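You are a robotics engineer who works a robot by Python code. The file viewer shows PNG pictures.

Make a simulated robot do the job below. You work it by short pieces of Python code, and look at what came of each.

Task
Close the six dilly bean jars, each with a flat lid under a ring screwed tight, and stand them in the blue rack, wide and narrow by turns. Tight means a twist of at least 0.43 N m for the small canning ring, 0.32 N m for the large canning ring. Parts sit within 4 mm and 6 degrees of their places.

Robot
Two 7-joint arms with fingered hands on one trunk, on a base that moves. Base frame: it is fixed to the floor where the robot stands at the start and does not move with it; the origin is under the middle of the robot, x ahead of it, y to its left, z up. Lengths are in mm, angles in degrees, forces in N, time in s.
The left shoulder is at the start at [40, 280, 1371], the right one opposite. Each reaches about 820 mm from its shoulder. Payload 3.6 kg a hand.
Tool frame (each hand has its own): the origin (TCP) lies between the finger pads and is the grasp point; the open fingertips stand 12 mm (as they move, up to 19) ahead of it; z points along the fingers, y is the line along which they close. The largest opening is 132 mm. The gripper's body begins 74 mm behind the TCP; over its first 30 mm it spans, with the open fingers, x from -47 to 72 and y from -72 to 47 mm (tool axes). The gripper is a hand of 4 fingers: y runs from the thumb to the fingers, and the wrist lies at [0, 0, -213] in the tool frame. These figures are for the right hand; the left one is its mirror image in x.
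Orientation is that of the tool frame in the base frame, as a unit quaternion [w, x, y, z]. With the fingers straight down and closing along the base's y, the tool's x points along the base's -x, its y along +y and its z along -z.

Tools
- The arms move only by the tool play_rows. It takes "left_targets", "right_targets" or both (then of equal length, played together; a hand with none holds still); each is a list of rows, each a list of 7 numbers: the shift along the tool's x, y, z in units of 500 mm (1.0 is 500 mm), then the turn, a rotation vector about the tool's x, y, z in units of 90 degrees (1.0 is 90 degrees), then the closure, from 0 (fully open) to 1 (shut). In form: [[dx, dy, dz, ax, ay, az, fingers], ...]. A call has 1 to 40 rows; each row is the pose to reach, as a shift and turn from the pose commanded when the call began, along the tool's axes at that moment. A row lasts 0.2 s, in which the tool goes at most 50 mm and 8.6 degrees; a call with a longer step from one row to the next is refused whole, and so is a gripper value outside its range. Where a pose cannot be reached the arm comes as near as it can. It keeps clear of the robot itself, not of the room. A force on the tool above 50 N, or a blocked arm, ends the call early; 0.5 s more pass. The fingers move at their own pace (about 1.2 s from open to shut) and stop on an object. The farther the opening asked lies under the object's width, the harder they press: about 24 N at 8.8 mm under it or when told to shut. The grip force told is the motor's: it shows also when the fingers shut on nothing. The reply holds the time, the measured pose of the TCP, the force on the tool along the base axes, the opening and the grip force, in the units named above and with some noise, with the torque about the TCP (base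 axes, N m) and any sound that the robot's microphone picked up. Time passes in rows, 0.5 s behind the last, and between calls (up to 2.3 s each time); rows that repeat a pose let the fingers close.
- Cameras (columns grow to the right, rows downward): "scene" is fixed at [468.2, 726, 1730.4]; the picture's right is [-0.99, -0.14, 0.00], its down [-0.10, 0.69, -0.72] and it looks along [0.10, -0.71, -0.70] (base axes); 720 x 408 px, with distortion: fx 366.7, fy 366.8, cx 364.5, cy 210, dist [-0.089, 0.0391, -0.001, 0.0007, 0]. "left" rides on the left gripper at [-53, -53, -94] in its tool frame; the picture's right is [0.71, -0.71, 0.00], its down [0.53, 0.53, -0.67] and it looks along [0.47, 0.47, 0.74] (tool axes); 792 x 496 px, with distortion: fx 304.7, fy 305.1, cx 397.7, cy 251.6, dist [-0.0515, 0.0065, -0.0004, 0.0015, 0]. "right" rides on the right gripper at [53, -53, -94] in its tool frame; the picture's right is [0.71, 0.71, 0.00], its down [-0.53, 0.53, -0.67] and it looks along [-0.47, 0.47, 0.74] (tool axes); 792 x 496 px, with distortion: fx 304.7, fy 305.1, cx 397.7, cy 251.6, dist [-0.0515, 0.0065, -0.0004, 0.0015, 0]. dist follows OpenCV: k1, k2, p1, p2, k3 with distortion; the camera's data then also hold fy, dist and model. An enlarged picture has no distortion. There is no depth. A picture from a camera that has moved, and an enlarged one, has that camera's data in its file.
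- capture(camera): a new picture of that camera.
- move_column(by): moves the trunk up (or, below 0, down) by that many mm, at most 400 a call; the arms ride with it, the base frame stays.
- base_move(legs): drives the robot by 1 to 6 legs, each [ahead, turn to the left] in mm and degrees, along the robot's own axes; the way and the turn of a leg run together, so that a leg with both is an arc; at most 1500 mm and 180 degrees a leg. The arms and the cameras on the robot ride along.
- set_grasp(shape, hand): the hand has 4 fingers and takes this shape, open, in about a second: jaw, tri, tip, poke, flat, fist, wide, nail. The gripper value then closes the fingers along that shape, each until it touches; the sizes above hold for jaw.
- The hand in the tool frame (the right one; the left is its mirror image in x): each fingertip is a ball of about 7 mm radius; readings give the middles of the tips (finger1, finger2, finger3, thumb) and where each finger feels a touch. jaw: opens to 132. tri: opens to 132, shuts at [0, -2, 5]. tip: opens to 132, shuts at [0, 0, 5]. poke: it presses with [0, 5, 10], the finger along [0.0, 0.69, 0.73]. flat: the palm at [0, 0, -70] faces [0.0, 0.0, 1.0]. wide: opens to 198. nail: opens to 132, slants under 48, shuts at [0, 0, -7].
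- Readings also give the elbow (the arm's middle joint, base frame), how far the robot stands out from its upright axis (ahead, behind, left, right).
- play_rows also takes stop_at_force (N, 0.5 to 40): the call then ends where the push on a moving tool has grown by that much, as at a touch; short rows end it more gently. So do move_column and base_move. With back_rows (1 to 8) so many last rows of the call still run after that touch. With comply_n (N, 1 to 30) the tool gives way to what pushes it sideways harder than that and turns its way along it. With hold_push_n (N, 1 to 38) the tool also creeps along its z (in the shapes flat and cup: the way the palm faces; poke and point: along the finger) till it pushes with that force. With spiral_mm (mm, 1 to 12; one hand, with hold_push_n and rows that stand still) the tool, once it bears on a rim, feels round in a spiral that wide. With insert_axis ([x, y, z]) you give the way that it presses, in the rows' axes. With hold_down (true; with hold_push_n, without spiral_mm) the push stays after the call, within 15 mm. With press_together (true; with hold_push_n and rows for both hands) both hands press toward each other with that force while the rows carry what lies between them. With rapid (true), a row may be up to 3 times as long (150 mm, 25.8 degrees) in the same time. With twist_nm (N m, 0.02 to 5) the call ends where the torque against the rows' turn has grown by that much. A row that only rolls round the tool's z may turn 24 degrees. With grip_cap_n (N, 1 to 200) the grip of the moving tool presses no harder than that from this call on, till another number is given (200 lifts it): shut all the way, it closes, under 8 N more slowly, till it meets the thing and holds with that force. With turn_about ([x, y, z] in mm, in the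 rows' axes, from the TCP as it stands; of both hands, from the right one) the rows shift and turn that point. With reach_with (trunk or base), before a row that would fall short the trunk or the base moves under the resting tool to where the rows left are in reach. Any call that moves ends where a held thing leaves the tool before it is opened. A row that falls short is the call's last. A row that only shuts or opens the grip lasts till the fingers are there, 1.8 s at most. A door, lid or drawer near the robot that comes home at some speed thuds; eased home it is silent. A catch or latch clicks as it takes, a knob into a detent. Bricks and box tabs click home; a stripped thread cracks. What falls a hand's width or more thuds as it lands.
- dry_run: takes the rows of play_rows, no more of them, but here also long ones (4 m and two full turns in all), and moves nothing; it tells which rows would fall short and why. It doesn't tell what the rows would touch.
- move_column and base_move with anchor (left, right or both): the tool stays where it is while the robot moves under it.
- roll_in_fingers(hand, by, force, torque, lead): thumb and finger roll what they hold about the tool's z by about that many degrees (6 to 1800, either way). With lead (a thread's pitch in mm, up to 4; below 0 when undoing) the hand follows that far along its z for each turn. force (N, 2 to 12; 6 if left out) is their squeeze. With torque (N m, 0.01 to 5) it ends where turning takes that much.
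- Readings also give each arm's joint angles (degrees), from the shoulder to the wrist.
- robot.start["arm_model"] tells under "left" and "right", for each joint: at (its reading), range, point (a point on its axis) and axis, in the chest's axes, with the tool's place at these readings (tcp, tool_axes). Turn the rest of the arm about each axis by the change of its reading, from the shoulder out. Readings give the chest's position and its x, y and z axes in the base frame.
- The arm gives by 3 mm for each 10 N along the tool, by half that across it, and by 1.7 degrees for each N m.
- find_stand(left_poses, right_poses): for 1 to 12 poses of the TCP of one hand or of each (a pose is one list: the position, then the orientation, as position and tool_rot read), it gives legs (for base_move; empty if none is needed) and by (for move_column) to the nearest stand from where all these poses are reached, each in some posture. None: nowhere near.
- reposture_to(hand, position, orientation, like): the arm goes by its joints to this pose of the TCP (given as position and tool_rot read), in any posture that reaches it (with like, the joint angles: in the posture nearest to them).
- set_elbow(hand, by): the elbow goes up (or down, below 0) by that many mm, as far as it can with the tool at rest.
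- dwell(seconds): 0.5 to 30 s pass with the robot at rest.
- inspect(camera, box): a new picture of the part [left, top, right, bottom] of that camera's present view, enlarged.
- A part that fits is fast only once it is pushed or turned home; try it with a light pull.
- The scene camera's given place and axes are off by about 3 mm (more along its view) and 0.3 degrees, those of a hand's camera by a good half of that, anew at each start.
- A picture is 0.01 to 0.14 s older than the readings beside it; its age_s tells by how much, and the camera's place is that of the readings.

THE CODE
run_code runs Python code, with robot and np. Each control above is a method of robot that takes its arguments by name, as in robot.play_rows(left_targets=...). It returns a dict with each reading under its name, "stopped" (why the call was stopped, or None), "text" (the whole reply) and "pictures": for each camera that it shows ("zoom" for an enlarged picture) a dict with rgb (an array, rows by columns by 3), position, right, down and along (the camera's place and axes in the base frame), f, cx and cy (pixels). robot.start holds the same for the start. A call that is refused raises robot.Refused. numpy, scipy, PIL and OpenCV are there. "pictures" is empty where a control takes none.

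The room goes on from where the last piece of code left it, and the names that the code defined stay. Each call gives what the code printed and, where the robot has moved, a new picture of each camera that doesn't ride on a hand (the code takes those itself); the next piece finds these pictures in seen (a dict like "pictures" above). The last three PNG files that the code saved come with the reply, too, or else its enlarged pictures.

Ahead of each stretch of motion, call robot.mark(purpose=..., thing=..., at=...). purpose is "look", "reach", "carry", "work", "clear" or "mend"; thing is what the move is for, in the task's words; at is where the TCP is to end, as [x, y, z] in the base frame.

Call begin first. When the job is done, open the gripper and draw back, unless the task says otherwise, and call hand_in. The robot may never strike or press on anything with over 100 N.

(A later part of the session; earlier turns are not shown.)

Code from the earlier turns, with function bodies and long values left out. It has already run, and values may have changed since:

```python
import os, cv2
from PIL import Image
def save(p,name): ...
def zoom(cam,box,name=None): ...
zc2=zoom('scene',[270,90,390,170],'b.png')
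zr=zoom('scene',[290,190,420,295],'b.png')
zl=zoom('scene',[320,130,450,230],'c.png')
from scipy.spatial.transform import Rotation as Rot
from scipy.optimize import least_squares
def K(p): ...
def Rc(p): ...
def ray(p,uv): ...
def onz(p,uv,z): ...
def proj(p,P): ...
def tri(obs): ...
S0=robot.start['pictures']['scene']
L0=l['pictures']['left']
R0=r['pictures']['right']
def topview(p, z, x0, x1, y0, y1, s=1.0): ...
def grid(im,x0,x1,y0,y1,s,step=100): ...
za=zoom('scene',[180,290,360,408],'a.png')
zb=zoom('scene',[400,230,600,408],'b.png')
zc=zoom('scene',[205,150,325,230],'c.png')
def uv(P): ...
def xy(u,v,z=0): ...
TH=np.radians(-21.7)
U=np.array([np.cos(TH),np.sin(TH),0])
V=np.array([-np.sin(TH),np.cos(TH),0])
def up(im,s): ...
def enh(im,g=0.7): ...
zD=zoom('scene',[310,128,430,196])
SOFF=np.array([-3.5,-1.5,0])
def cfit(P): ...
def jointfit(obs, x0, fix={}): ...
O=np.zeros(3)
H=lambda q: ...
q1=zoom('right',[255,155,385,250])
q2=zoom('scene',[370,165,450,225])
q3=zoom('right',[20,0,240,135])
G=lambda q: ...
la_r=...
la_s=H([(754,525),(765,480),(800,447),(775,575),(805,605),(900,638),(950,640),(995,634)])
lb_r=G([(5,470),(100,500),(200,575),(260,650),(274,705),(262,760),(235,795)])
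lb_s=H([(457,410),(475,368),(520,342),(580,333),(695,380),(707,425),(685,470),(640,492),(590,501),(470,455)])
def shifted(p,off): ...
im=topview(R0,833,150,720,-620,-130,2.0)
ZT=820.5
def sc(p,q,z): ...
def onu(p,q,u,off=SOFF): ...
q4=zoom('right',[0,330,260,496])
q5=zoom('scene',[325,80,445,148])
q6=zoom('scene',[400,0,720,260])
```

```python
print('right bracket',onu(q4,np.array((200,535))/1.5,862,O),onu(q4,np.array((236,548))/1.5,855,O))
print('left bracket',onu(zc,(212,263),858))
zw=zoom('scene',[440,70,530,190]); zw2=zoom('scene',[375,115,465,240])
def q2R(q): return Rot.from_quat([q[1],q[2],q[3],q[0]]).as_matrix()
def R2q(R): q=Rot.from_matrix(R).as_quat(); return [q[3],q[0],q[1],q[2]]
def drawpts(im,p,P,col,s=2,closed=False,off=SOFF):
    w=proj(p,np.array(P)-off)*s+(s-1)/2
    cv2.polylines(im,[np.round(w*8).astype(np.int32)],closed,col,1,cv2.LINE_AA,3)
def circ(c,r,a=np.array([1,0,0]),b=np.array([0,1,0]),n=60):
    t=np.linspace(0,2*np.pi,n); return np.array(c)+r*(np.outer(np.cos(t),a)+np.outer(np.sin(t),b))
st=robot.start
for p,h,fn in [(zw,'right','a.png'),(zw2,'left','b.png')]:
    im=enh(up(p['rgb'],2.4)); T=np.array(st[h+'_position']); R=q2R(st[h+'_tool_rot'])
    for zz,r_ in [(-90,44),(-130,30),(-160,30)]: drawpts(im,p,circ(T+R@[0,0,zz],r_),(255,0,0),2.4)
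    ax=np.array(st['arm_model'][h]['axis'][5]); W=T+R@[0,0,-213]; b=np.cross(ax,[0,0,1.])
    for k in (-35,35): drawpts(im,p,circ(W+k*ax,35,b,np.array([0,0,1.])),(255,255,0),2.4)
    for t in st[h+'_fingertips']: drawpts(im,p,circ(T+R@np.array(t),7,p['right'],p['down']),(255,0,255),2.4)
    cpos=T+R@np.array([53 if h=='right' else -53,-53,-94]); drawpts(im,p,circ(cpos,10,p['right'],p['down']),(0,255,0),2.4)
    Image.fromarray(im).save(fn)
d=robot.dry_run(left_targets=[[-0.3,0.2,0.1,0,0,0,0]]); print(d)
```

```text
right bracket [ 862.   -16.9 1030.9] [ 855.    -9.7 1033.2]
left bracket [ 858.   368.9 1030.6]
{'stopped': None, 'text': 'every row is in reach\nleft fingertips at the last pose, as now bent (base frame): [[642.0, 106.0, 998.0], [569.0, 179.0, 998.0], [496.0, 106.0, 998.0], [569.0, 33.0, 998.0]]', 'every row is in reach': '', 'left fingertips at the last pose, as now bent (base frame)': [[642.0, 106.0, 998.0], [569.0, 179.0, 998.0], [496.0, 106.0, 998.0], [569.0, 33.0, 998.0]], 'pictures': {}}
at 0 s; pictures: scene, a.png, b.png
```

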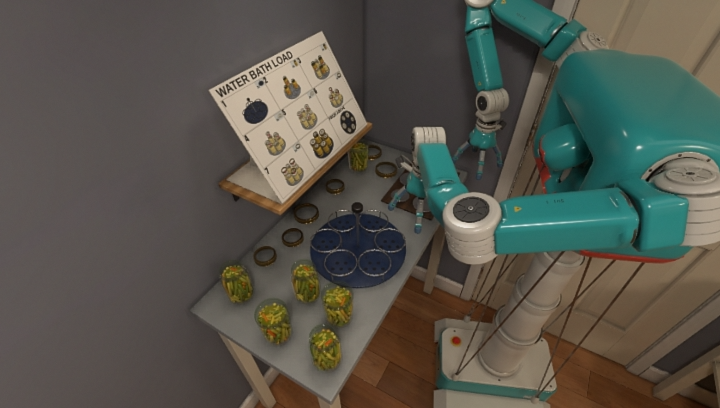

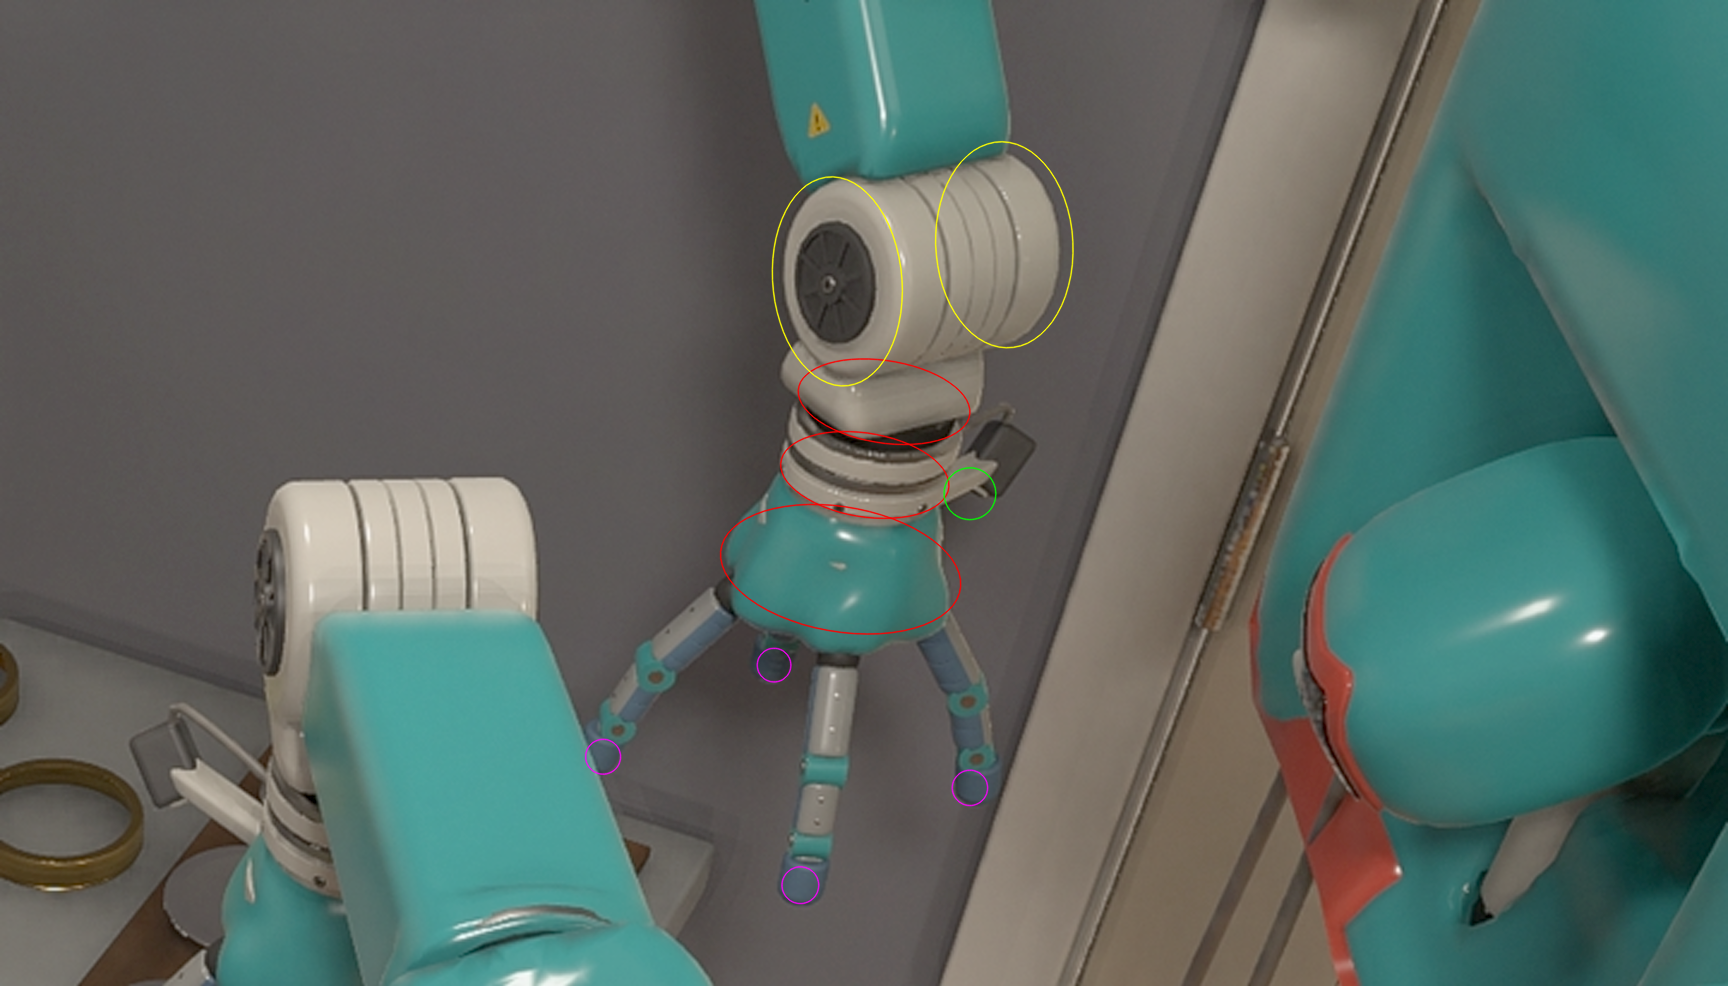

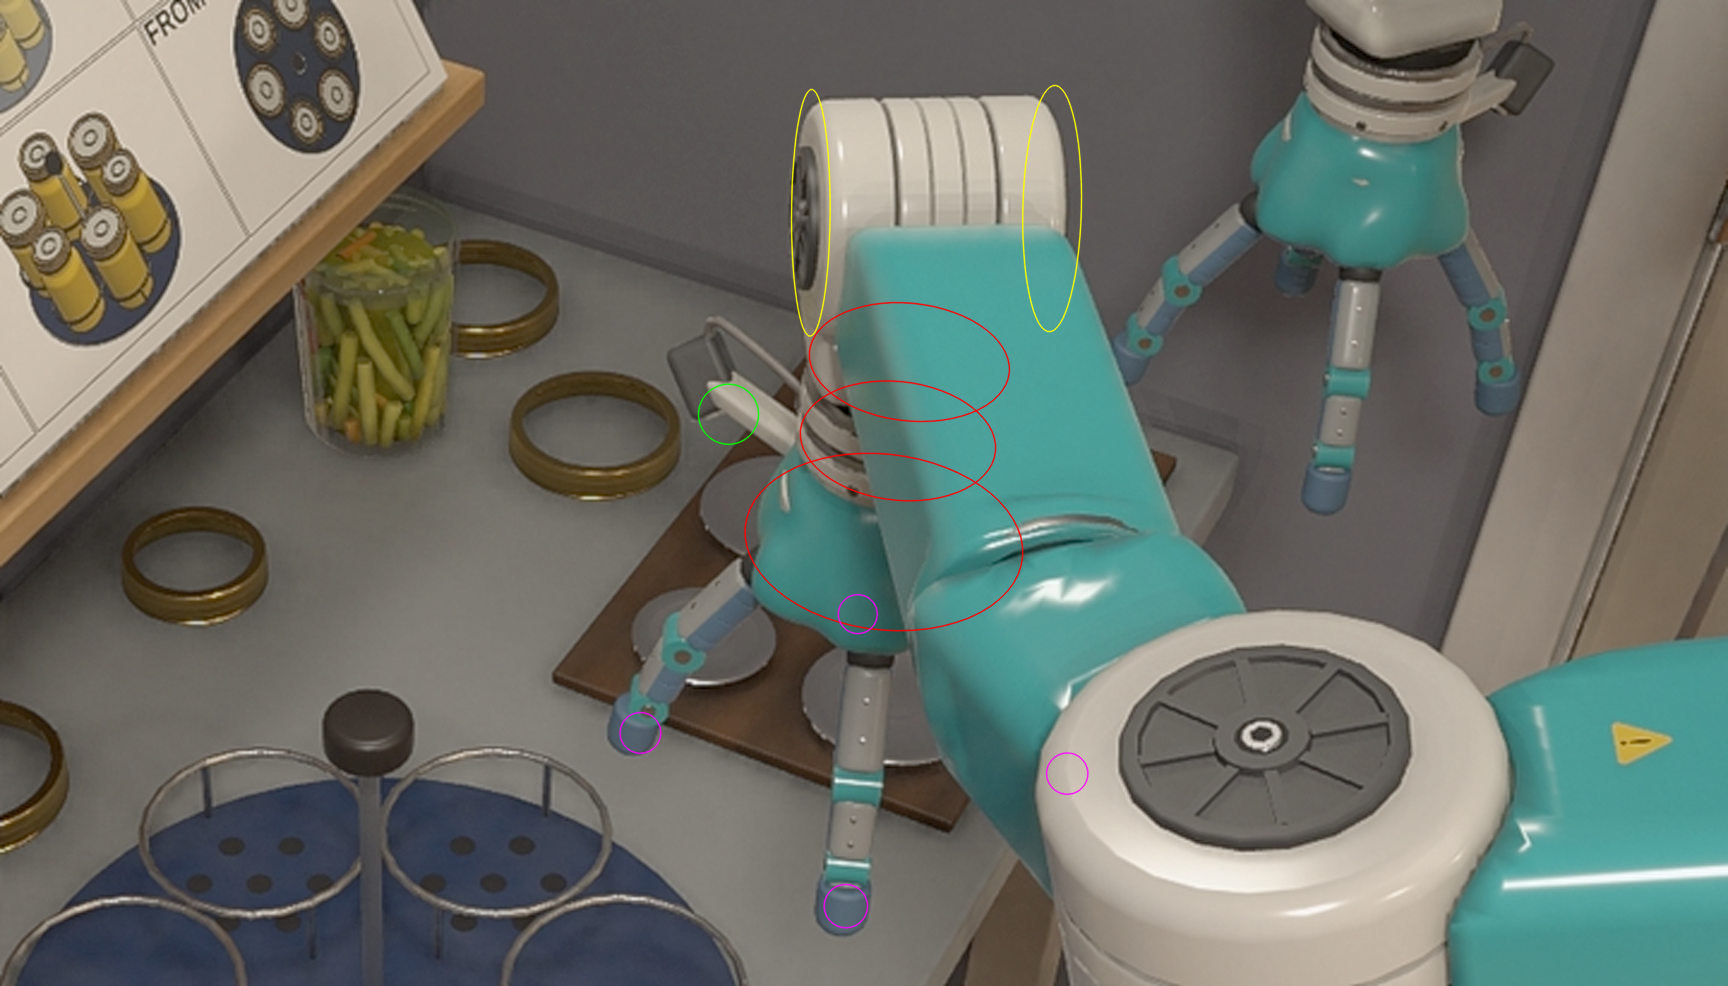

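```python
def plane(p,a,b,off=O):
    n=np.cross(ray(p,a)[0],ray(p,b)[0]); n/=np.linalg.norm(n); return n,n@(np.array(p['position'])+off)
def line_at(pl1,pl2,z):
    return np.linalg.solve(np.array([pl1[0],pl2[0],[0,0,1.]]),np.array([pl1[1],pl2[1],z]))
c1s=plane(zb,(257,324),(364,58),SOFF); c2s=plane(zb,(262,324),(498,52),SOFF)
for nm,pl in [('L a',plane(L0,(432,130),(480,345))),('L b',plane(L0,(435,130),(550,238)))]:
    for n2,ps in [('s1',c1s),('s2',c2s)]:
        print(nm,n2,[line_at(pl,ps,z) for z in (250,800,1150)])
for nm,pl in [('R a',plane(R0,(510,127),(565,175))),('R b',plane(R0,(510,125),(565,160)))]:
    for n2,ps in [('s1',c1s),('s2',c2s)]:
        print(nm,n2,[line_at(pl,ps,z) for z in (250,800,1150)])
for z in (1100,1150,1200): print(z,onz(q6,np.array((945,795))/2,z),onz(q6,np.array((1280,812))/2,z),onz(q6,np.array((800,510))/2,z),onz(q6,np.array((828,605))/2,z))
def ony(p,q,y):
    v=ray(p,q)[0];o=np.array(p['position']); return o+v*((y-o[1])/v[1])
print('head',ony(q6,np.array((806,480))/2,0),ony(q6,np.array((828,605))/2,0),ony(q6,np.array((793,450))/2,-80))
P=onu(zc,(122,173),862); T=sc(zc,(441,313),P[2]); print(P,T,onu(zc,(443,333),T[0]))
AM=robot.start['arm_model']
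def fk(h,q,chest=None):
    m=AM[h]; R=np.eye(3); t=np.zeros(3); pts=[]; axs=[]
    for i in range(7):
        a=np.array(m['axis'][i]); a=a/np.linalg.norm(a); p0=np.array(m['point'][i])
        pts.append(R@p0+t); axs.append(R@a)
        Ri=Rot.from_rotvec(a*np.radians(q[i]-m['at'][i])).as_matrix()
        t=R@(p0-Ri@p0)+t; R=R@Ri
    T=R@np.array(m['tcp'])+t; Rt=R@np.array(m['tool_axes']).T
    pts=np.array(pts); axs=np.array(axs)
    if chest is not None:
        c,Rch=chest; return Rch@T+c,Rch@Rt,pts@Rch.T+c,axs@Rch.T
    return T,Rt,pts,axs
ch=(np.array(st['chest position']),np.array(st['chest axes']).T)
for h in ('left','right'):
    T,Rt,pts,axs=fk(h,st[h+'_joint angles'],ch); print(T,pts); print('zero',fk(h,[0]*7)[0],fk(h,[0]*7)[2],fk(h,[0]*7)[3].round(2).tolist())
def Rdown(yaw): # yaw: direction of the tool's y in the base frame minus 90
    return Rot.from_euler('z',yaw,degrees=True).as_matrix()@np.diag([-1.,1,-1])
print(robot.find_stand(left_poses=[list(xy(799,372,834))+R2q(Rdown(0)),list(xy(772,264,834))+R2q(Rdown(0))],right_poses=[list(xy(791,-19,834))+R2q(Rdown(0)),list(xy(771,-283,834))+R2q(Rdown(0))]))
```

```text
L a s1 [array([180.6, 106.7, 250. ]), array([188.9, 104.4, 800. ]), array([ 194.1,  102.9, 1150. ])]
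L a s2 [array([176.5, 108.9, 250. ]), array([122.9, 139.8, 800. ]), array([  88.7,  159.4, 1150. ])]
L b s1 [array([181.2, 108. , 250. ]), array([143.7,  -3.3, 800. ]), array([ 119.8,  -74.2, 1150. ])]
L b s2 [array([175.5, 107.6, 250. ]), array([ -2.5, -14.5, 800. ]), array([-115.7,  -92.1, 1150. ])]
R a s1 [array([182.4, 111. , 250. ]), array([153.8,  20.9, 800. ]), array([ 135.7,  -36.4, 1150. ])]
R a s2 [array([181.7, 115.2, 250. ]), array([130.6, 149.3, 800. ]), array([  98.1,  171. , 1150. ])]
R b s1 [array([181.2, 108.2, 250. ]), array([140.1, -11.9, 800. ]), array([ 113.9,  -88.3, 1150. ])]
R b s2 [array([179.8, 112.8, 250. ]), array([101.1, 113. , 800. ]), array([  51.1,  113.1, 1150. ])]
1100 [  54.9  150.8 1100. ] [-178.6  133.5 1100. ] [  90.3 -194.9 1100. ] [  93.7  -55.7 1100. ]
1150 [  87.7  196.4 1150. ] [-127.3  180.5 1150. ] [ 120.3 -121.9 1150. ] [ 123.4    6.3 1150. ]
1200 [ 120.4  242.  1200. ] [ -76.   227.5 1200. ] [ 150.3  -48.9 1200. ] [ 153.1   68.3 1200. ]
head [ 174.6    0.  1260.1] [ 120.4    0.  1144.9] [ 161.   -80.  1235.3]
[ 862.   399.7 1116.5] [ 653.3  399.3 1116.5] [ 653.3  400.9 1104.4]
[ 418.5    7.  1053.2] [[  20.1  216.7 1356.7]
 [  39.4  280.5 1370.3]
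 [ 129.   290.6 1344.9]
 [ 340.9  285.1 1285. ]
 [ 384.5  199.5 1273.6]
 [ 418.3    6.8 1266.1]
 [ 418.3    6.9 1211.1]]
zero [  19.6  282.6 -811.4] [[  18.8  214.6    1.5]
 [  18.8  282.6    1.5]
 [  18.9  282.7  -92.1]
 [  48.3  282.6 -310.5]
 [  19.2  282.6 -402.8]
 [  19.4  282.6 -598.5]
 [  19.4  282.7 -653.5]] [[0.0, -0.96, -0.3], [1.0, 0.0, 0.0], [-0.0, 0.0, 1.0], [-0.0, -1.0, 0.0], [-0.0, 0.0, 1.0], [-0.0, -1.0, 0.0], [-0.0, 0.0, 1.0]]
[ 238.5 -260.7 1031.3] [[  20.1 -212.4 1356.7]
 [  39.3 -272.8 1381.5]
 [ 113.1 -316.4 1419.1]
 [ 301.5 -410.7 1483.6]
 [ 299.4 -363.9 1399. ]
 [ 238.6 -260.5 1244.2]
 [ 238.6 -260.6 1189.2]]
zero [  19.5 -282.5 -811.4] [[  18.8 -214.5    1.5]
 [  18.7 -282.6    1.5]
 [  18.9 -282.5  -92.1]
 [  48.2 -282.5 -310.5]
 [  19.2 -282.5 -402.7]
 [  19.3 -282.5 -598.5]
 [  19.4 -282.5 -653.5]] [[-0.0, -0.96, 0.3], [-1.0, 0.0, -0.0], [0.0, 0.0, -1.0], [-0.0, -1.0, -0.0], [0.0, 0.0, -1.0], [-0.0, -1.0, -0.0], [0.0, 0.0, -1.0]]
{'stopped': None, 'text': 'legs: [[0.0, -14.0], [309.2, 0.0], [0.0, -1.0]]\nby: -300.0', 'legs': [[0.0, -14.0], [309.2, 0.0], [0.0, -1.0]], 'by': -300.0, 'pictures': {}}
at 0 s; pictures: scene
```

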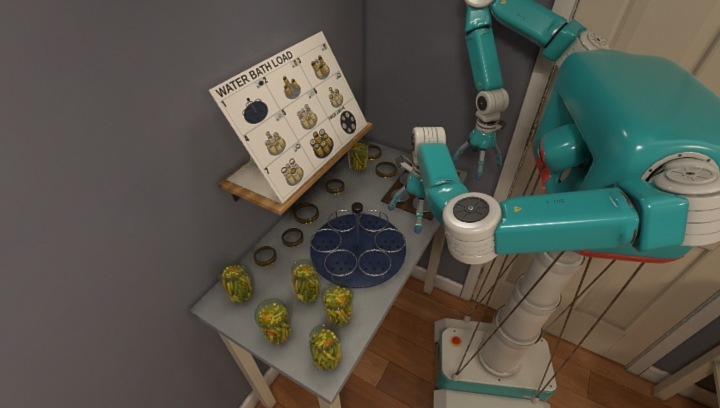

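```python
from scipy.ndimage import map_coordinates, gaussian_filter
def edgefit(p,c,z,R,off=O,w=3.0,sign=0,arc=None,fixR=False,chan=None,it=3,sig=1.0,n=120,minq=0.3):
    """circle at height z near (c,R): radial edge search in picture p"""
    im=p['rgb'].astype(float); g=im.mean(2) if chan is None else im@np.array(chan,float)
    g=gaussian_filter(g,sig); c=np.array(c[:2],float); Hh,Ww=g.shape
    t=np.radians(np.linspace(*(arc if arc else (0,360)),n,endpoint=False))+TH
    for k in range(it):
        ww=w if k==0 else max(w/2,1.2) if k==1 else min(w,1.0)
        rs=np.arange(-ww,ww+.01,0.05)
        P=np.stack([c[0]+np.outer(np.cos(t),R+rs),c[1]+np.outer(np.sin(t),R+rs),np.full((n,len(rs)),z)],-1)
        q=proj(p,P.reshape(-1,3)-off); ok=((q[:,0]>2)&(q[:,0]<Ww-3)&(q[:,1]>2)&(q[:,1]<Hh-3)).reshape(n,-1).all(1)
        val=map_coordinates(g,[q[:,1],q[:,0]],order=3,mode='nearest').reshape(n,-1)
        d=np.gradient(val,axis=1); d=np.abs(d) if sign==0 else d*sign
        j=d.argmax(1); s_=d.max(1); ok&=(j>0)&(j<len(rs)-1)
        ok&=s_>minq*np.median(s_[ok])
        pts=P[np.arange(n),j][ok][:,:2]
        f=lambda x:np.linalg.norm(pts-x[:2],axis=1)-(R if fixR else x[2])
        s=least_squares(f,[c[0],c[1],R],loss='cauchy',f_scale=0.2); c=s.x[:2]
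        if not fixR: R=s.x[2]
    inl=np.abs(s.fun)<0.4
    return dict(c=np.array([c[0],c[1],z]),R=R,n=int(inl.sum()),rms=float(np.sqrt(np.mean(s.fun[inl]**2))),pts=np.c_[pts[inl],np.full(inl.sum(),z)])
def zoomat(cam,P,r,ref):
    P=np.array(P,float); pts=np.vstack([circ(P,r)]); q=proj(ref,pts)
    Hh,Ww=ref['rgb'].shape[:2]
    b=[max(0,q[:,0].min()),max(0,q[:,1].min()),min(Ww,q[:,0].max()),min(Hh,q[:,1].max())]
    return zoom(cam,[int(b[0]),int(b[1]),int(np.ceil(b[2])),int(np.ceil(b[3]))])
def rect(p,c,z,half=65,s=4,off=O,circles=(),g=0.7):
    # rectified view in table axes: up = +u, left = +v
    a=np.arange(half,-half,-1/s); A,B=np.meshgrid(a,a,indexing='ij')
    P=np.array([c[0],c[1],z])+A.reshape(-1,1)*U+B.reshape(-1,1)*V
    q=proj(p,P-off).astype(np.float32); back=((P-np.array(p['position']))@np.array(p['along']))<=0; q[back]=-10
    im=enh(cv2.remap(p['rgb'],q[:,0].reshape(A.shape),q[:,1].reshape(A.shape),cv2.INTER_CUBIC),g)
    for cc,R,col in circles:
        d=np.array([cc[0]-c[0],cc[1]-c[1],0]); x=(half-d@V)*s; y=(half-d@U)*s
        for a0 in range(0,360,10): cv2.ellipse(im,(int(x*16),int(y*16)),(int(R*s*16),)*2,0,a0,a0+4,col,1,cv2.LINE_AA,4)
    return im
def tile(ims,n=3):
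    ims=list(ims)
    while len(ims)%n: ims.append(np.zeros_like(ims[0]))
    return np.vstack([np.hstack(ims[i:i+n]) for i in range(0,len(ims),n)])
RED=(255,0,0);GRN=(0,255,0);CYA=(0,255,255)
ring0={'r1':(878,58,29.5),'r2':(812,-30,29.5),'r3':(797,-145,37),'r4':(722,-298,29.5),'r5':(542.6,-438.5,37),'r6':(607,-540,37)}
ims=[];RZ={}
for k,(x,y,R) in ring0.items():
    p=zoomat('scene',[x,y,835],70,S0); RZ[k]=p
    ims.append(rect(p,(x,y),838,60,4,SOFF,[((x,y),R,RED)]))
Image.fromarray(tile(ims)).save('a.png')
cb=sc(zc,(453,277),1120); print('card bottom left',cb,'bottom right',sc(q5,np.array((508,550))/2,1120))
def onv(p,q,v,off=SOFF):
    d=ray(p,q)[0];o=np.array(p['position'])+off; return uv(o+d*((v-o@V)/(d@V)))
print('card top',onv(S0,(209,91),cb[1]))
```

```text
card bottom left [ 661.4  379.5 1120. ] bottom right [ 659.2  -40.1 1120. ]
card top [ 812.6  379.5 1380. ]
at 0 s; pictures: a.png
```

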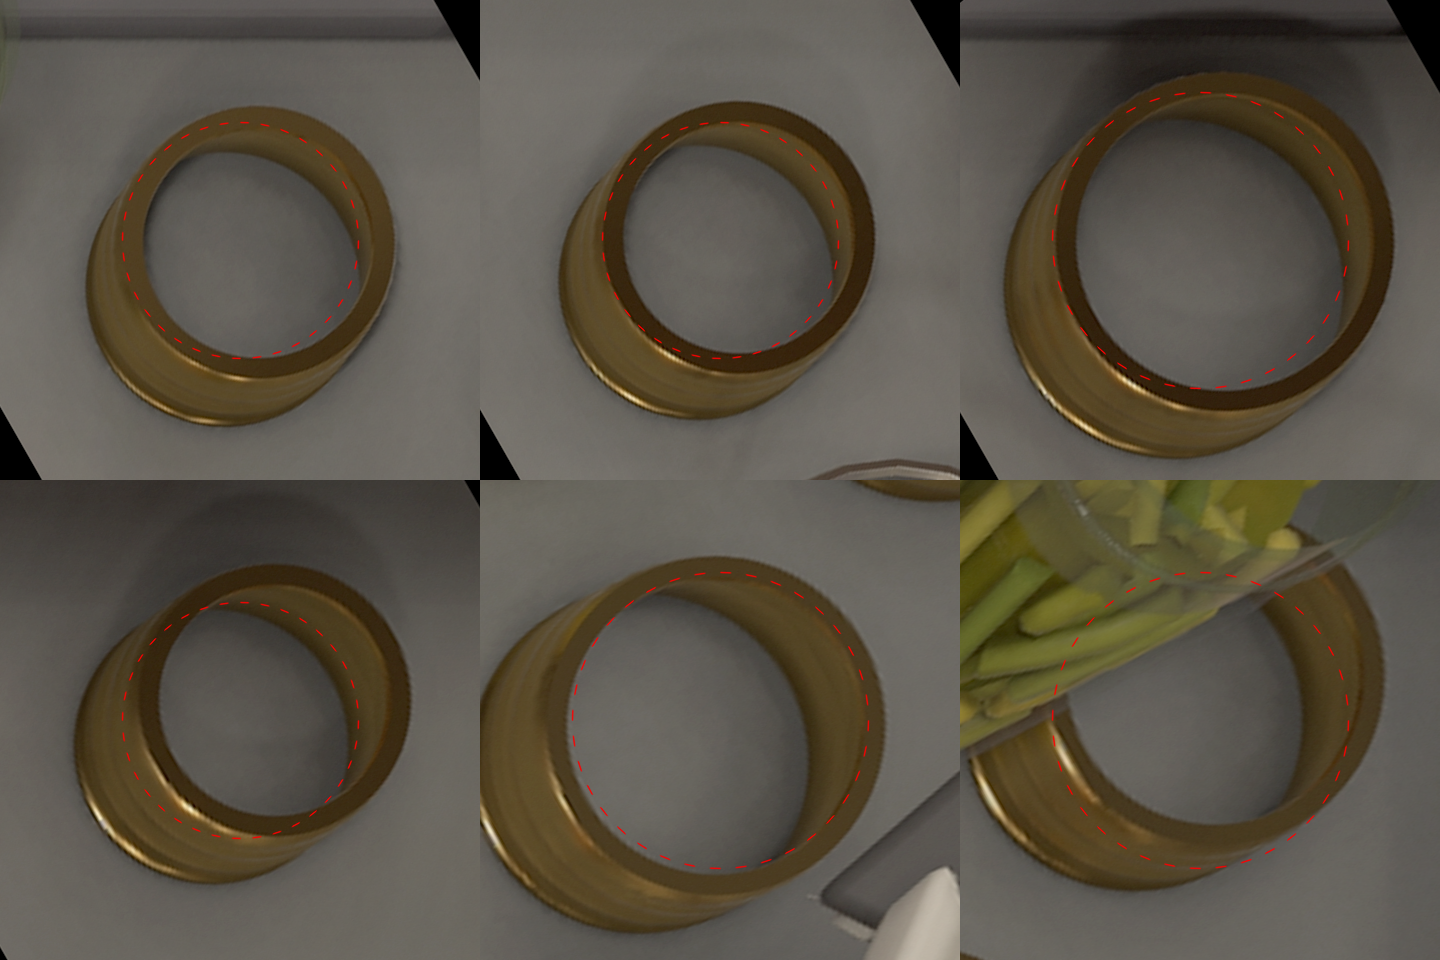

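```python
RT=Rot.from_euler('z',TH).as_matrix()      # table -> base
def t2b(P): return np.array(P,float)@RT.T
def b2t(P): return np.array(P,float)@RT
corr={'r1':(-0.6,-4.75),'r2':(.75,-4.75),'r3':(-.25,-6.1),'r4':(5,-8.75),'r5':(-1.25,.75),'r6':(11,-4)}
RING={k:b2t([ring0[k][0],ring0[k][1],838])+[corr[k][0],corr[k][1],0] for k in ring0}
JAR={'J1':b2t([903.3,197.5,944]+SOFF),'J2':b2t([760.5,299,932]+SOFF),'J3':b2t([712.3,166.5,944]+SOFF),'J4':b2t([617.4,348.5,944]+SOFF),'J5':b2t([609.3,226,932]+SOFF),'J6':b2t([656,-446,932])}
WIDE={'J2','J5','J6'}
LID={'A':b2t([387,-248.3,838.7]),'B':b2t([476.5,-281,838.7]),'C':b2t([352.5,-342,838.7]),'D':b2t([442,-380,838.7]),'E':b2t([313.5,-437,838.7]),'F':b2t([408,-471,838.7])}
RACK=b2t([592.5,-27.3,826.5]); 
SLOT={a:RACK+101.3*np.array([np.cos(np.radians(a)),np.sin(np.radians(a)),0]) for a in range(30,360,60)}
for d_ in (RING,JAR,LID,SLOT): print({k:v.round(1).tolist() for k,v in d_.items()})
print(RACK)
for z in (865,870,875): print(z,cfit(onz(zr,[(305,232),(241,282),(305,334),(370,285),(260,250),(350,250),(258,318),(352,318)],z)+SOFF))
def Rz(a): return Rot.from_euler('z',a,degrees=True).as_matrix()
def ori(h,cam,tilt=0,tdir=180):
    """tool orientation in table axes: camera azimuth cam, wrist leaning by tilt toward azimuth tdir"""
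    R=Rz(cam-(225 if h=='right' else -45))@np.diag([-1.,1,-1])
    ax=np.array([-np.sin(np.radians(tdir)),np.cos(np.radians(tdir)),0])
    return Rot.from_rotvec(ax*np.radians(tilt)).as_matrix()@R
def camaz(h,R):
    c=R@np.array([53 if h=='right' else -53,-53,0]); return np.degrees(np.arctan2(c[1],c[0]))
def ikstep(h,q,P,R,chest,iters=30,lam=8.0):
    q=np.array(q,float); rg=np.array(AM[h]['range'])
    for k in range(iters):
        T,Rt,pts,axs=fk(h,q,chest)
        e=np.r_[P-T,200*Rot.from_matrix(R@Rt.T).as_rotvec()]
        if np.linalg.norm(e)<0.05: break
        J=np.vstack([np.cross(axs,T-pts).T,200*axs.T]); w=np.ones(7)
        for rep in range(3):
            Jw=J*w; dq=w*(Jw.T@np.linalg.solve(Jw@Jw.T+lam**2*np.eye(6),e)); dq=np.degrees(dq)
            bad=((q+dq<rg[:,0]+1)&(dq<0)|(q+dq>rg[:,1]-1)&(dq>0))&(w>0)
            if not bad.any(): break
            w[bad]=0
        q=np.clip(q+dq*min(1,10/max(1e-9,np.abs(dq).max())),rg[:,0],rg[:,1])
    return q,np.linalg.norm(e)
def boxd(P,lo,hi): return np.linalg.norm(np.maximum(np.maximum(np.array(lo)-P,P-np.array(hi)),0),axis=-1)
def cyld(P,c,r,z0,z1):
    a=np.maximum(np.linalg.norm(P[:,:2]-np.array(c[:2]),axis=1)-r,0); b=np.maximum(np.maximum(z0-P[:,2],P[:,2]-z1),0); return np.hypot(a,b)
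def obstacles(skip=()):
    ob={'shelf':lambda P:boxd(P,(653,-62,1100),(870,400,1120)),
        'card':lambda P:boxd((P-[660,0,1120])@np.array([[.505,0,.863],[0,1,0],[.863,0,-.505]]).T,(0,-42,0),(305,382,60)),
        'backwall':lambda P:862-P[:,0],'rightwall':lambda P:P[:,1]+368,
        'table':lambda P:boxd(P,(375,-365,790),(862,631,820.5)),
        'knob':lambda P:np.minimum(cyld(P,RACK,17,988,1009),cyld(P,RACK,5,820,990)),
        'rack':lambda P:cyld(P,RACK,153,820,872)}
    for k,c in JAR.items(): ob[k]=(lambda c,r:lambda P:cyld(P,c,r,820,c[2]+3))(c,44 if k in WIDE else 38)
    for k,c in RING.items(): ob[k]=(lambda c,r:lambda P:cyld(P,c,r,820,838))(c,44 if k in('r3','r5','r6') else 36)
    for k,c in LID.items(): ob['lid'+k]=(lambda c,r:lambda P:cyld(P,c,r,820,840))(c,42 if k in 'ADE' else 34)
    return {k:v for k,v in ob.items() if k not in skip}
def handsph(h,P,R,op,held=None):
    s=1 if h=='right' else -1; r=op/2+7; S=[]
    for d in ((1,0),(0,1),(-1,0),(0,-1)):
        for rr,z,rad in ((r,4,8.5),(r,-6,8.5),(r+2,-20,8.5),(r*.6+25,-38,9),(r*.3+29,-56,9)): S.append((d[0]*rr,d[1]*rr,z,rad,'finger'))
        S.append((d[0]*27,d[1]*27,-88,19,'palm'))
    S+=[(0,0,-115,33,'palm'),(0,0,-140,33,'neck'),(0,0,-165,40,'neck'),(s*60,-60,-108,20,'cam')]
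    if held:
        rad,z0,z1=held
        for a in range(0,360,30):
            for z in np.linspace(z0,z1,max(2,int((z1-z0)/25)+1)): S.append((rad*np.cos(np.radians(a)),rad*np.sin(np.radians(a)),z,0,'held'))
    C=np.array([x[:3] for x in S])@R.T+P
    return C,np.array([x[3] for x in S]),[x[4] for x in S]
def armsph(pts,axs):
    S=[];W=pts[5];E=pts[3];Sh=pts[1]
    for k in (-15,15): S.append((W+k*axs[5],34,'wrist'))
    for t in np.linspace(0.15,1,7): S.append((W+(pts[4]-W)*t,36,'forearm'))
    S.append(((pts[4]+E)/2,45,'forearm')); S.append((E,58,'elbow'))
    for t in np.linspace(0.2,0.8,4): S.append((E+(Sh-E)*t,50,'upper'))
    return np.array([x[0] for x in S]),np.array([x[1] for x in S]),[x[2] for x in S]
def chest_t(u,v,hd,z): return (np.array([u,v,z]),Rz(hd))
def clearance(h,q,chest,P,R,op,skip=(),held=None):
    T,Rt,pts,axs=fk(h,q,chest)
    a=handsph(h,P,R,op,held);b=armsph(pts,axs)
    C=np.vstack([a[0],b[0]]);rad=np.r_[a[1],b[1]];nm=a[2]+b[2]; out={}
    for k,f in obstacles(skip).items():
        d=f(C)-rad; i=d.argmin(); out[k]=(d[i],nm[i])
    return out,pts
def sols(h,P,R,chest,n=60,seed=0):
    rng=np.random.default_rng(seed); rg=np.array(AM[h]['range']); out=[]
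    for i in range(n):
        q,e=ikstep(h,rng.uniform(rg[:,0]*.8,rg[:,1]*.8),P,R,chest,80)
        if e<1: out.append(q)
    return out
chs=chest_t(198,215,10,1075)
for k,h in (('r4','right'),('r3','right'),('r6','right')):
    P=RING[k]*[1,1,0]+[0,0,834];R=ori(h,150)
    ss=sols(h,P,R,chs,25); rows=[]
    for q in ss:
        c,pts=clearance(h,q,chs,P,R,100,skip=(k,'table','J6')); m=min(c,key=lambda x:c[x][0])
        rows.append((pts[3][2],q.round(0),pts[3].round(0),m,round(c[m][0]),c[m][1]))
    print(k)
    for x in sorted(rows,key=lambda x:x[0]): print('  ',*x[1:])
```

```text
{'r1': [793.7, 373.8, 838.0], 'r2': [766.3, 267.6, 838.0], 'r3': [793.9, 153.9, 838.0], 'r4': [786.0, -18.7, 838.0], 'r5': [665.0, -206.1, 838.0], 'r6': [774.6, -281.3, 838.0]}
{'J1': [763.6, 514.8, 944.0], 'J2': [593.4, 556.3, 932.0], 'J3': [597.6, 415.4, 944.0], 'J4': [442.1, 549.4, 944.0], 'J5': [479.9, 432.6, 932.0], 'J6': [774.4, -171.8, 932.0]}
{'A': [451.4, -87.6, 838.7], 'B': [546.6, -84.9, 838.7], 'C': [454.0, -187.4, 838.7], 'D': [551.2, -189.6, 838.7], 'E': [452.9, -290.1, 838.7], 'F': [553.2, -286.8, 838.7]}
{30: [648.3, 244.4, 826.5], 90: [560.6, 295.0, 826.5], 150: [472.9, 244.4, 826.5], 210: [472.9, 143.1, 826.5], 270: [560.6, 92.4, 826.5], 330: [648.3, 143.1, 826.5]}
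[560.6 193.7 826.5]
865 (array([627.9,  71.5]), np.float64(48.1709157127612), np.float64(1.2088853651333573))
870 (array([626.9,  75.3]), np.float64(47.89259981426541), np.float64(1.2019008183055964))
875 (array([626.,  79.]), np.float64(47.61428391575991), np.float64(1.1949162714776569))
r4
   [  79.  -15.   84.   77.  -69. -101.  -49.] [ 534.  116. 1004.] knob 7 elbow
   [ 59.  50. -45.  77.  73. -98.  27.] [ 555. -190. 1013.] backwall 10 finger
   [  62.   52.  -52.   77. -103.   95. -152.] [ 557. -194. 1029.] backwall 10 finger
   [ 76.  58. -79.  77.  94. -80.  29.] [ 562. -196. 1094.] shelf 6 forearm
   [  78.   58.  -81.   77.  -85.   79. -151.] [ 563. -195. 1099.] shelf 4 forearm
r3
   [  65.   19.  -32.   58. -131.  106. -151.] [578. -28. 984.] backwall 2 finger
   [ 71.  26. -49.  59.  66. -98.  35.] [ 588.  -48. 1017.] backwall 2 finger
   [ 74.  28. -57.  59.  74. -94.  36.] [ 592.  -53. 1034.] backwall 2 finger
   [ 77.  30. -66.  59.  81. -90.  37.] [ 595.  -56. 1052.] backwall 2 finger
   [  78.   30.  -67.   59.  -98.   89. -143.] [ 595.  -57. 1054.] backwall 2 finger
   [  86.   33.  -85.   59.  -83.   80. -143.] [ 598.  -54. 1094.] shelf -25 forearm
r6
   [ 74.  19.  92.  63. 110.  97. 110.] [ 589.  -60. 1021.] rightwall 21 finger
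   [ 44.  68. -29.  62.  73. -96.  -9.] [ 486. -284. 1024.] rightwall 21 finger
   [ 50.  73. -46.  62.  84. -89.  -7.] [ 485. -291. 1055.] rightwall 19 elbow
   [ 85.  21. 111.  62. -88. -85. -73.] [ 597.  -54. 1072.] shelf -1 forearm
   [ 64.  78. -73.  62.  99. -79.  -8.] [ 489. -289. 1096.] rightwall 21 finger
   [ 75.  79. -93.  63. 109. -73.  -9.] [ 495. -282. 1122.] rightwall 21 finger
at 0 s; pictures: none, as the robot has not moved
```

```python
print('cabinet foot',uv(onz(L0,(140,225),0)),uv(onz(L0,(275,345),0)),'stove',uv(onz(R0,(655,300),0)),uv(onz(R0,(790,262),0)),'rear thing',uv(onz(S0,(712,378),700)),uv(onz(S0,(640,400),0)))
cs=[robot.capture(camera='right') for i in range(4)]
print(cs[0].keys(),[c['pictures']['right']['position'] for c in cs],[c['pictures']['right']['along'] for c in cs])
ST=dict(robot.start)
def upd(r):
    for k,v in r.items():
        if k not in('pictures',): ST[k]=v
    return r
def pose(h): return b2t(ST[h+'_position']),RT.T@q2R(ST[h+'_tool_rot'])
def chest():
    M=np.array(ST['chest axes']).T; u_,s_,vt=np.linalg.svd(M); return b2t(ST['chest position']),RT.T@u_@vt
OP={'left':132.,'right':132.}
def mkpath(P0,R0,op0,wps,vmax=42,wmax=7.5,blend=40,vend=None,acc=0.34):
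    """wps: (P,R,opening[,blend]); returns poses, one a row"""
    Ps=[np.array(P0,float)];Rs=[R0];Os=[op0];Bs=[0]
    for w in wps:
        Ps.append(Ps[-1] if w[0] is None else np.array(w[0],float));Rs.append(Rs[-1] if w[1] is None else w[1]);Os.append(Os[-1] if w[2] is None else w[2]);Bs.append(w[3] if len(w)>3 else blend)
    n=len(Ps); L=[max(np.linalg.norm(Ps[i+1]-Ps[i]),np.degrees(Rot.from_matrix(Rs[i].T@Rs[i+1]).magnitude())*1.5,1e-6) for i in range(n-1)]
    def lin(a,b,t): return (a[0]+(b[0]-a[0])*t,a[1]@Rot.from_rotvec(t*Rot.from_matrix(a[1].T@b[1]).as_rotvec()).as_matrix(),a[2]+(b[2]-a[2])*t)
    N=[(Ps[i],Rs[i],Os[i]) for i in range(n)]; D=[N[0]]; cur=N[0]
    for i in range(1,n):
        if i<n-1 and Bs[i]>0:
            a=lin(N[i],N[i-1],min(.5,Bs[i]/L[i-1])); b=lin(N[i],N[i+1],min(.5,Bs[i]/L[i]))
            D+=[lin(cur,a,t) for t in np.linspace(0,1,25)[1:]]
            D+=[lin(lin(a,N[i],t),lin(N[i],b,t),t) for t in np.linspace(0,1,25)[1:]]; cur=b
        else:
            D+=[lin(cur,N[i],t) for t in np.linspace(0,1,25)[1:]]; cur=N[i]
    s=np.r_[0,np.cumsum([max(np.linalg.norm(D[i+1][0]-D[i][0])/vmax,np.degrees(Rot.from_matrix(D[i][1].T@D[i+1][1]).magnitude())/wmax,1e-9) for i in range(len(D)-1)])]
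    S=s[-1]; tt=np.linspace(0,S,400); v=np.minimum(1,np.sqrt(2*acc*np.minimum(tt,S-tt)+0.02))
    T=np.r_[0,np.cumsum(np.diff(tt)/((v[1:]+v[:-1])/2))]; m=max(1,int(np.ceil(T[-1])))
    out=[]
    for x in np.interp(np.linspace(0,T[-1],m+1)[1:],T,tt):
        i=min(np.searchsorted(s,x,side='right')-1,len(D)-2); out.append(lin(D[i],D[i+1],min(1,(x-s[i])/(s[i+1]-s[i]))))
    return out
def torows(P0,R0,path):
    return [list(R0.T@(P-P0)/500)+list(np.degrees(Rot.from_matrix(R0.T@R).as_rotvec())/90)+[float(np.clip(1-o/132,0,1))] for P,R,o in path]
def check(h,path,skip=(),held=None,op=None,ch=None,q0=None,thr=25,quiet=False):
    q=np.array(ST[h+'_joint angles'] if q0 is None else q0,float); ch=ch or chest(); worst={};emax=0;qs=[]
    for i,(P,R,o) in enumerate(path):
        q,e=ikstep(h,q,P,R,ch); emax=max(emax,e); qs.append(q)
        c,pts=clearance(h,q,ch,P,R,op or max(o,0),skip,held)
        for k,(d,nm) in c.items():
            if k not in worst or d<worst[k][0]: worst[k]=(round(d),nm,i)
    if not quiet: print(h,len(path),'rows; ik err %.1f'%emax,'q',q.round(0),'elbow',pts[3].round(0),{k:v for k,v in worst.items() if v[0]<thr})
    return q
def plan(h,wps,**k):
    P0,R0=pose(h); return mkpath(P0,R0,OP[h],wps,**k)
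def rep(h):
    P,R=pose(h); F=b2t(ST[h+'_ft_force']); M=b2t(ST[h+'_moment']); tl=np.degrees(R[:2,2])
    print(h,'t=%.1f'%ST['clock'],'P',P,'cam %.1f'%camaz(h,R),'z-lean',tl,'F',F,'M',np.array2string(M,precision=2),'w',ST[h+'_gripper_width'],'g',ST[h+'_grasp_force'],'q',np.round(ST[h+'_joint angles']),'E',b2t(ST[h+'_elbow']).round(0),'| stop:',ST.get('stopped'))
KNOWN=set(robot.start.keys())
def extra(r):
    e={k:v for k,v in r.items() if k not in KNOWN}
    if e: print('  extra:',e)
def run(left=None,right=None,**k):
    paths={h:p for h,p in (('left',left),('right',right)) if p}; n=max(len(p) for p in paths.values())
    assert n<=40,n
    a={h+'_targets':torows(*pose(h),list(p)+[p[-1]]*(n-len(p))) for h,p in paths.items()}
    r=upd(robot.play_rows(**a,**k))
    for h,p in paths.items(): OP[h]=p[-1][2]; rep(h)
    extra(r); return r
def dry(h,path):
    r=robot.dry_run(**{h+'_targets':torows(*pose(h),path)}); print(r['text'].split('\n')[0] if 'every row' in r['text'] else r['text'])
def mark(purpose,thing,P): robot.mark(purpose=purpose,thing=thing,at=[float(x) for x in t2b(P)])
print(pose('left')[0],camaz('left',pose('left')[1]),pose('right')[0],camaz('right',pose('right')[1]),chest())
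# left arm: pulled in beside the trunk, ready for the jars
c0,Rch=chest(); Pl=c0*[1,1,0]+Rch@np.array([370,290,0])+[0,0,1125]; Rl=ori('left',21.8+60)
pl=plan('left',[(Pl,Rl,100)]); ql=check('left',pl); dry('left',pl)
# drive check
def arcs(u,v,hd,legs,n=12):
    out=[]
    for L,a in legs:
        for i in range(n):
            u+=L/n*np.cos(np.radians(hd+a/n/2)); v+=L/n*np.sin(np.radians(hd+a/n/2)); hd+=a/n; out.append((u,v,hd))
    return out
f=lambda x:np.array(arcs(c0[0]-4,c0[1]-2,21.8,[(x[0],70),(x[1],-91.8)])[-1][:2])-[200,238]
x=least_squares(f,[120,220]).x; LEGS=[[float(x[0]),70.],[float(x[1]),-91.8]]; print(LEGS)
worst={}
for u,v,hd in arcs(-3,0,21.8,LEGS):
    for h,q,o in (('left',ql,100),('right',ST['right_joint angles'],90)):
        chh=chest_t(u+4,v,hd,1355); T,Rt,_,_=fk(h,q,chh); c,_=clearance(h,q,chh,T,Rt,o)
        for k,(d,nm) in c.items():
            if (h,k) not in worst or d<worst[h,k][0]: worst[h,k]=(round(d),nm,round(hd))
print({k:v for k,v in worst.items() if v[0]<90})
```

```text
cabinet foot [ 166.  1617.5    0. ] [-962.1 1690.5    0. ] stove [-580.3 1674.     0. ] [-1266.9  1627.2     0. ] rear thing [-501.1   32.1  700. ] [-656.4 -242.3    0. ]
dict_keys(['stopped', 'text', 'taken', 'pictures']) [array([ 188. , -313.7, 1123.3]), array([ 188. , -313.7, 1123.3]), array([ 188. , -313.7, 1123.3]), array([ 188. , -313.7, 1123.3])] [array([ 0.5,  0.5, -0.7]), array([ 0.5,  0.5, -0.7]), array([ 0.5,  0.5, -0.7]), array([ 0.5,  0.5, -0.7])]
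[ 386.8  161.  1052.1] -23.185408479171 [ 319.6 -153.3 1029.5] -113.2999427042205 (array([   0.4,    2.4, 1355.2]), array([[ 0.9, -0.4,  0. ],
       [ 0.4,  0.9,  0. ],
       [-0. , -0. ,  1. ]]))
left 17 rows; ik err 0.0 q [ 53.  69. -52. 123. -96.  93.  78.] elbow [   3.  578. 1326.] {}
every row is in reach
[[107.74549624735505, 70.0], [237.30624670627046, -91.8]]
{('left', 'shelf'): (88, 'finger', 0), ('right', 'rightwall'): (87, 'elbow', 28), ('right', 'knob'): (38, 'finger', 38)}
at 0 s; pictures: scene
```

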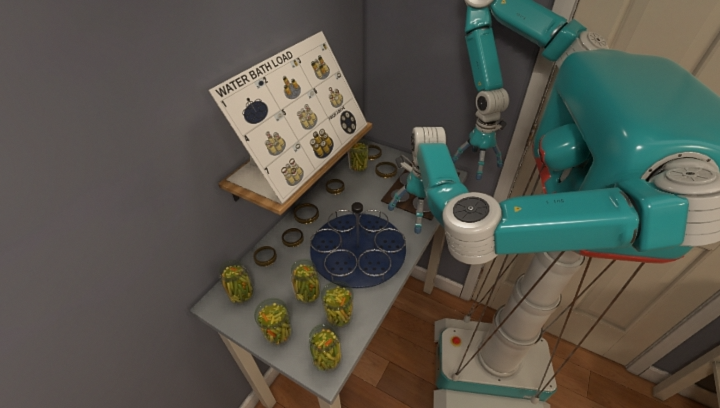

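```python
a=zoom('scene',[600,300,720,408]); b=zoom('left',[430,150,792,496])
Image.fromarray(enh(up(a['rgb'],1.3))).save('a.png'); Image.fromarray(enh(up(b['rgb'],1.5))).save('b.png')
for z in (0,400,800,1200): print(z,uv(onz(S0,(712,378),z)))
```

```text
0 [-954.7 -521.9    0. ]
400 [-695.5 -205.3  400. ]
800 [-436.3  111.3  800. ]
1200 [-177.1  427.9 1200. ]
at 0 s; pictures: a.png, b.png
```

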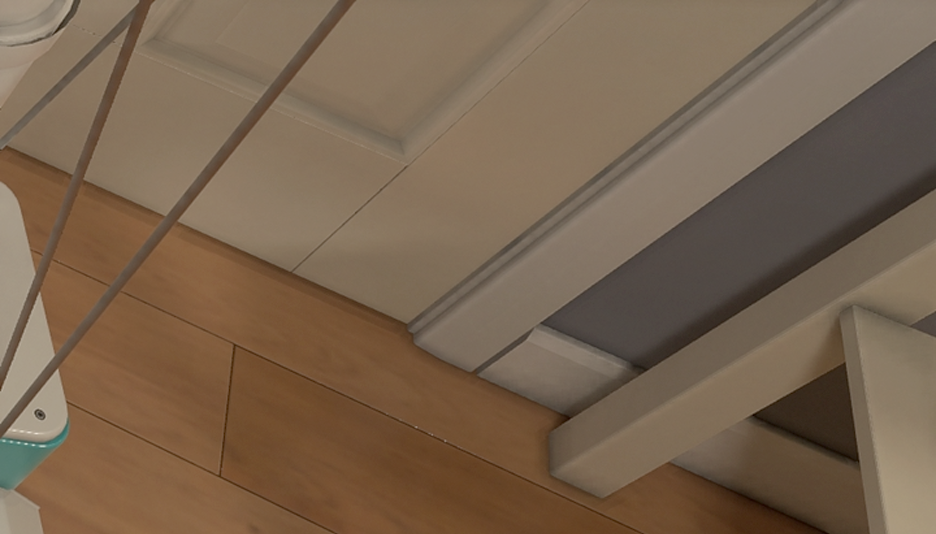

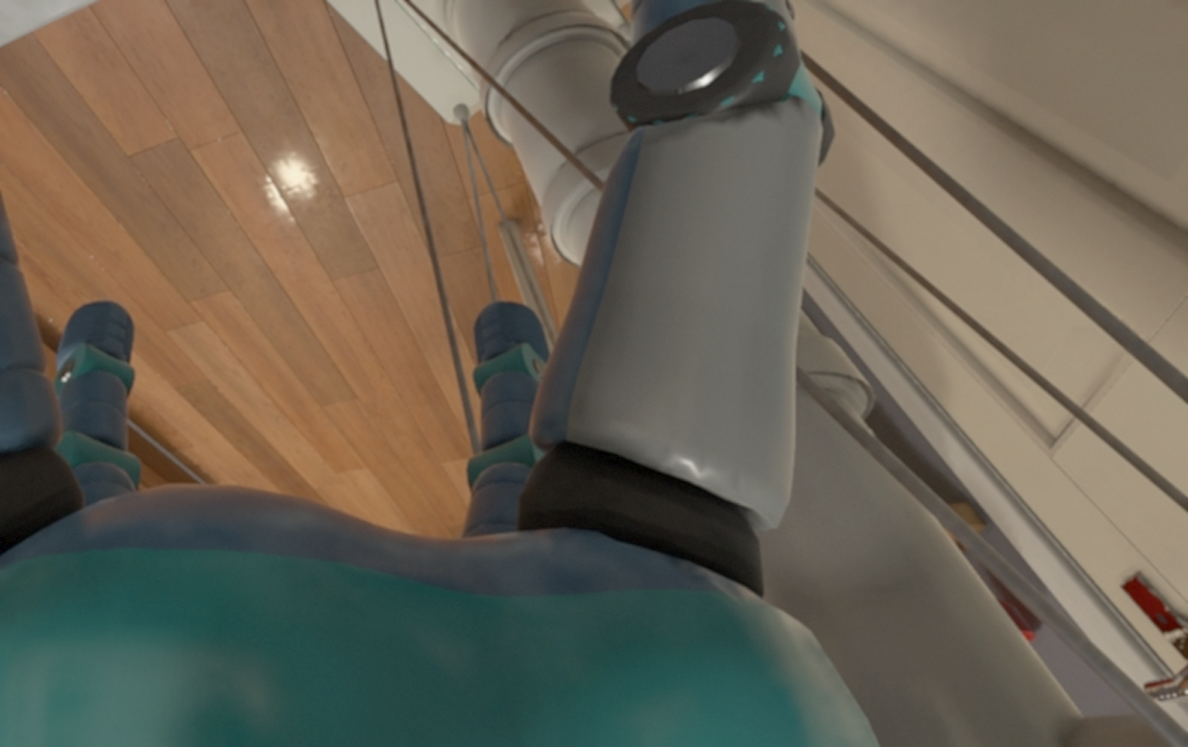

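```python
mark('reach','dilly bean jar',Pl)
r=run(left=pl); print(r['text'])
print('predicted',ql.round(0))
zlid=zoom('scene',[378,160,462,228]); Image.fromarray(enh(up(zlid['rgb'],2))).save('a.png')
c=robot.capture(camera='left')['pictures']['left']; save(c,'b.png'); L1=c
```

```text
left t=4.4 P [ 238.9  407.4 1125.6] cam 81.8 z-lean [ 0.1 -0.1] F [-0.3  0.2 -0.3] M [ 0.    0.   -0.01] w 98.4 g 0.0 q [ 54.  69. -52. 124. -96.  93.  79.] E [   4.  579. 1328.] | stop: None
  extra: {"left joints allow a turn about the tool's z of": [250.0, -90.0]}
clock: 4.4
left_position: [372.6, 290.2, 1125.6]
left_tool_rot: [0.001, 0.794, -0.608, 0.001]
left_ft_force: [-0.2, 0.3, -0.3]
left_moment: [0.0, 0.0, -0.01]
left_gripper_width: 98.4
left_grasp_force: 0.0
left_shape: jaw
left_fingertips: [[-56.2, -0.4, 5.1], [-0.6, 55.7, 4.9], [55.6, -0.6, 5.1], [-0.2, -57.1, 5.4]]
left_joint angles: [53.7, 69.4, -51.9, 123.9, -96.1, 92.6, 78.8]
left_elbow: [217.9, 536.4, 1327.8]
right_position: [240.2, -260.7, 1028.6]
right_tool_rot: [-0.001, 0.0, 1.0, 0.0]
right_ft_force: [-0.9, -0.6, -0.4]
right_moment: [0.01, 0.02, 0.0]
right_gripper_width: 131.8
right_grasp_force: 0.1
right_shape: jaw
right_fingertips: [[71.4, 0.3, 5.6], [-0.2, 72.1, 5.5], [-71.9, -0.3, 5.4], [0.5, -72.9, 4.2]]
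right_joint angles: [107.2, 51.4, -144.5, 143.8, 48.8, -37.7, 30.4]
right_elbow: [302.2, -413.1, 1486.4]
left joints allow a turn about the tool's z of: [250.0, -90.0]
trunk travel left (down, up): [-633.0, 43.0]
robot x, y, heading: [-2.6, 1.5, 0.1]
stands out: [443.0, 261.0, 601.0, 482.0]
chest position: [1.1, 2.1, 1355.2]
chest axes: [[1.0, -0.0002, -0.0013], [0.0002, 1.0, 0.0], [0.0013, 0.0, 1.0]]
predicted [ 53.  69. -52. 123. -96.  93.  78.]
at 4 s; pictures: scene, a.png, b.png
```

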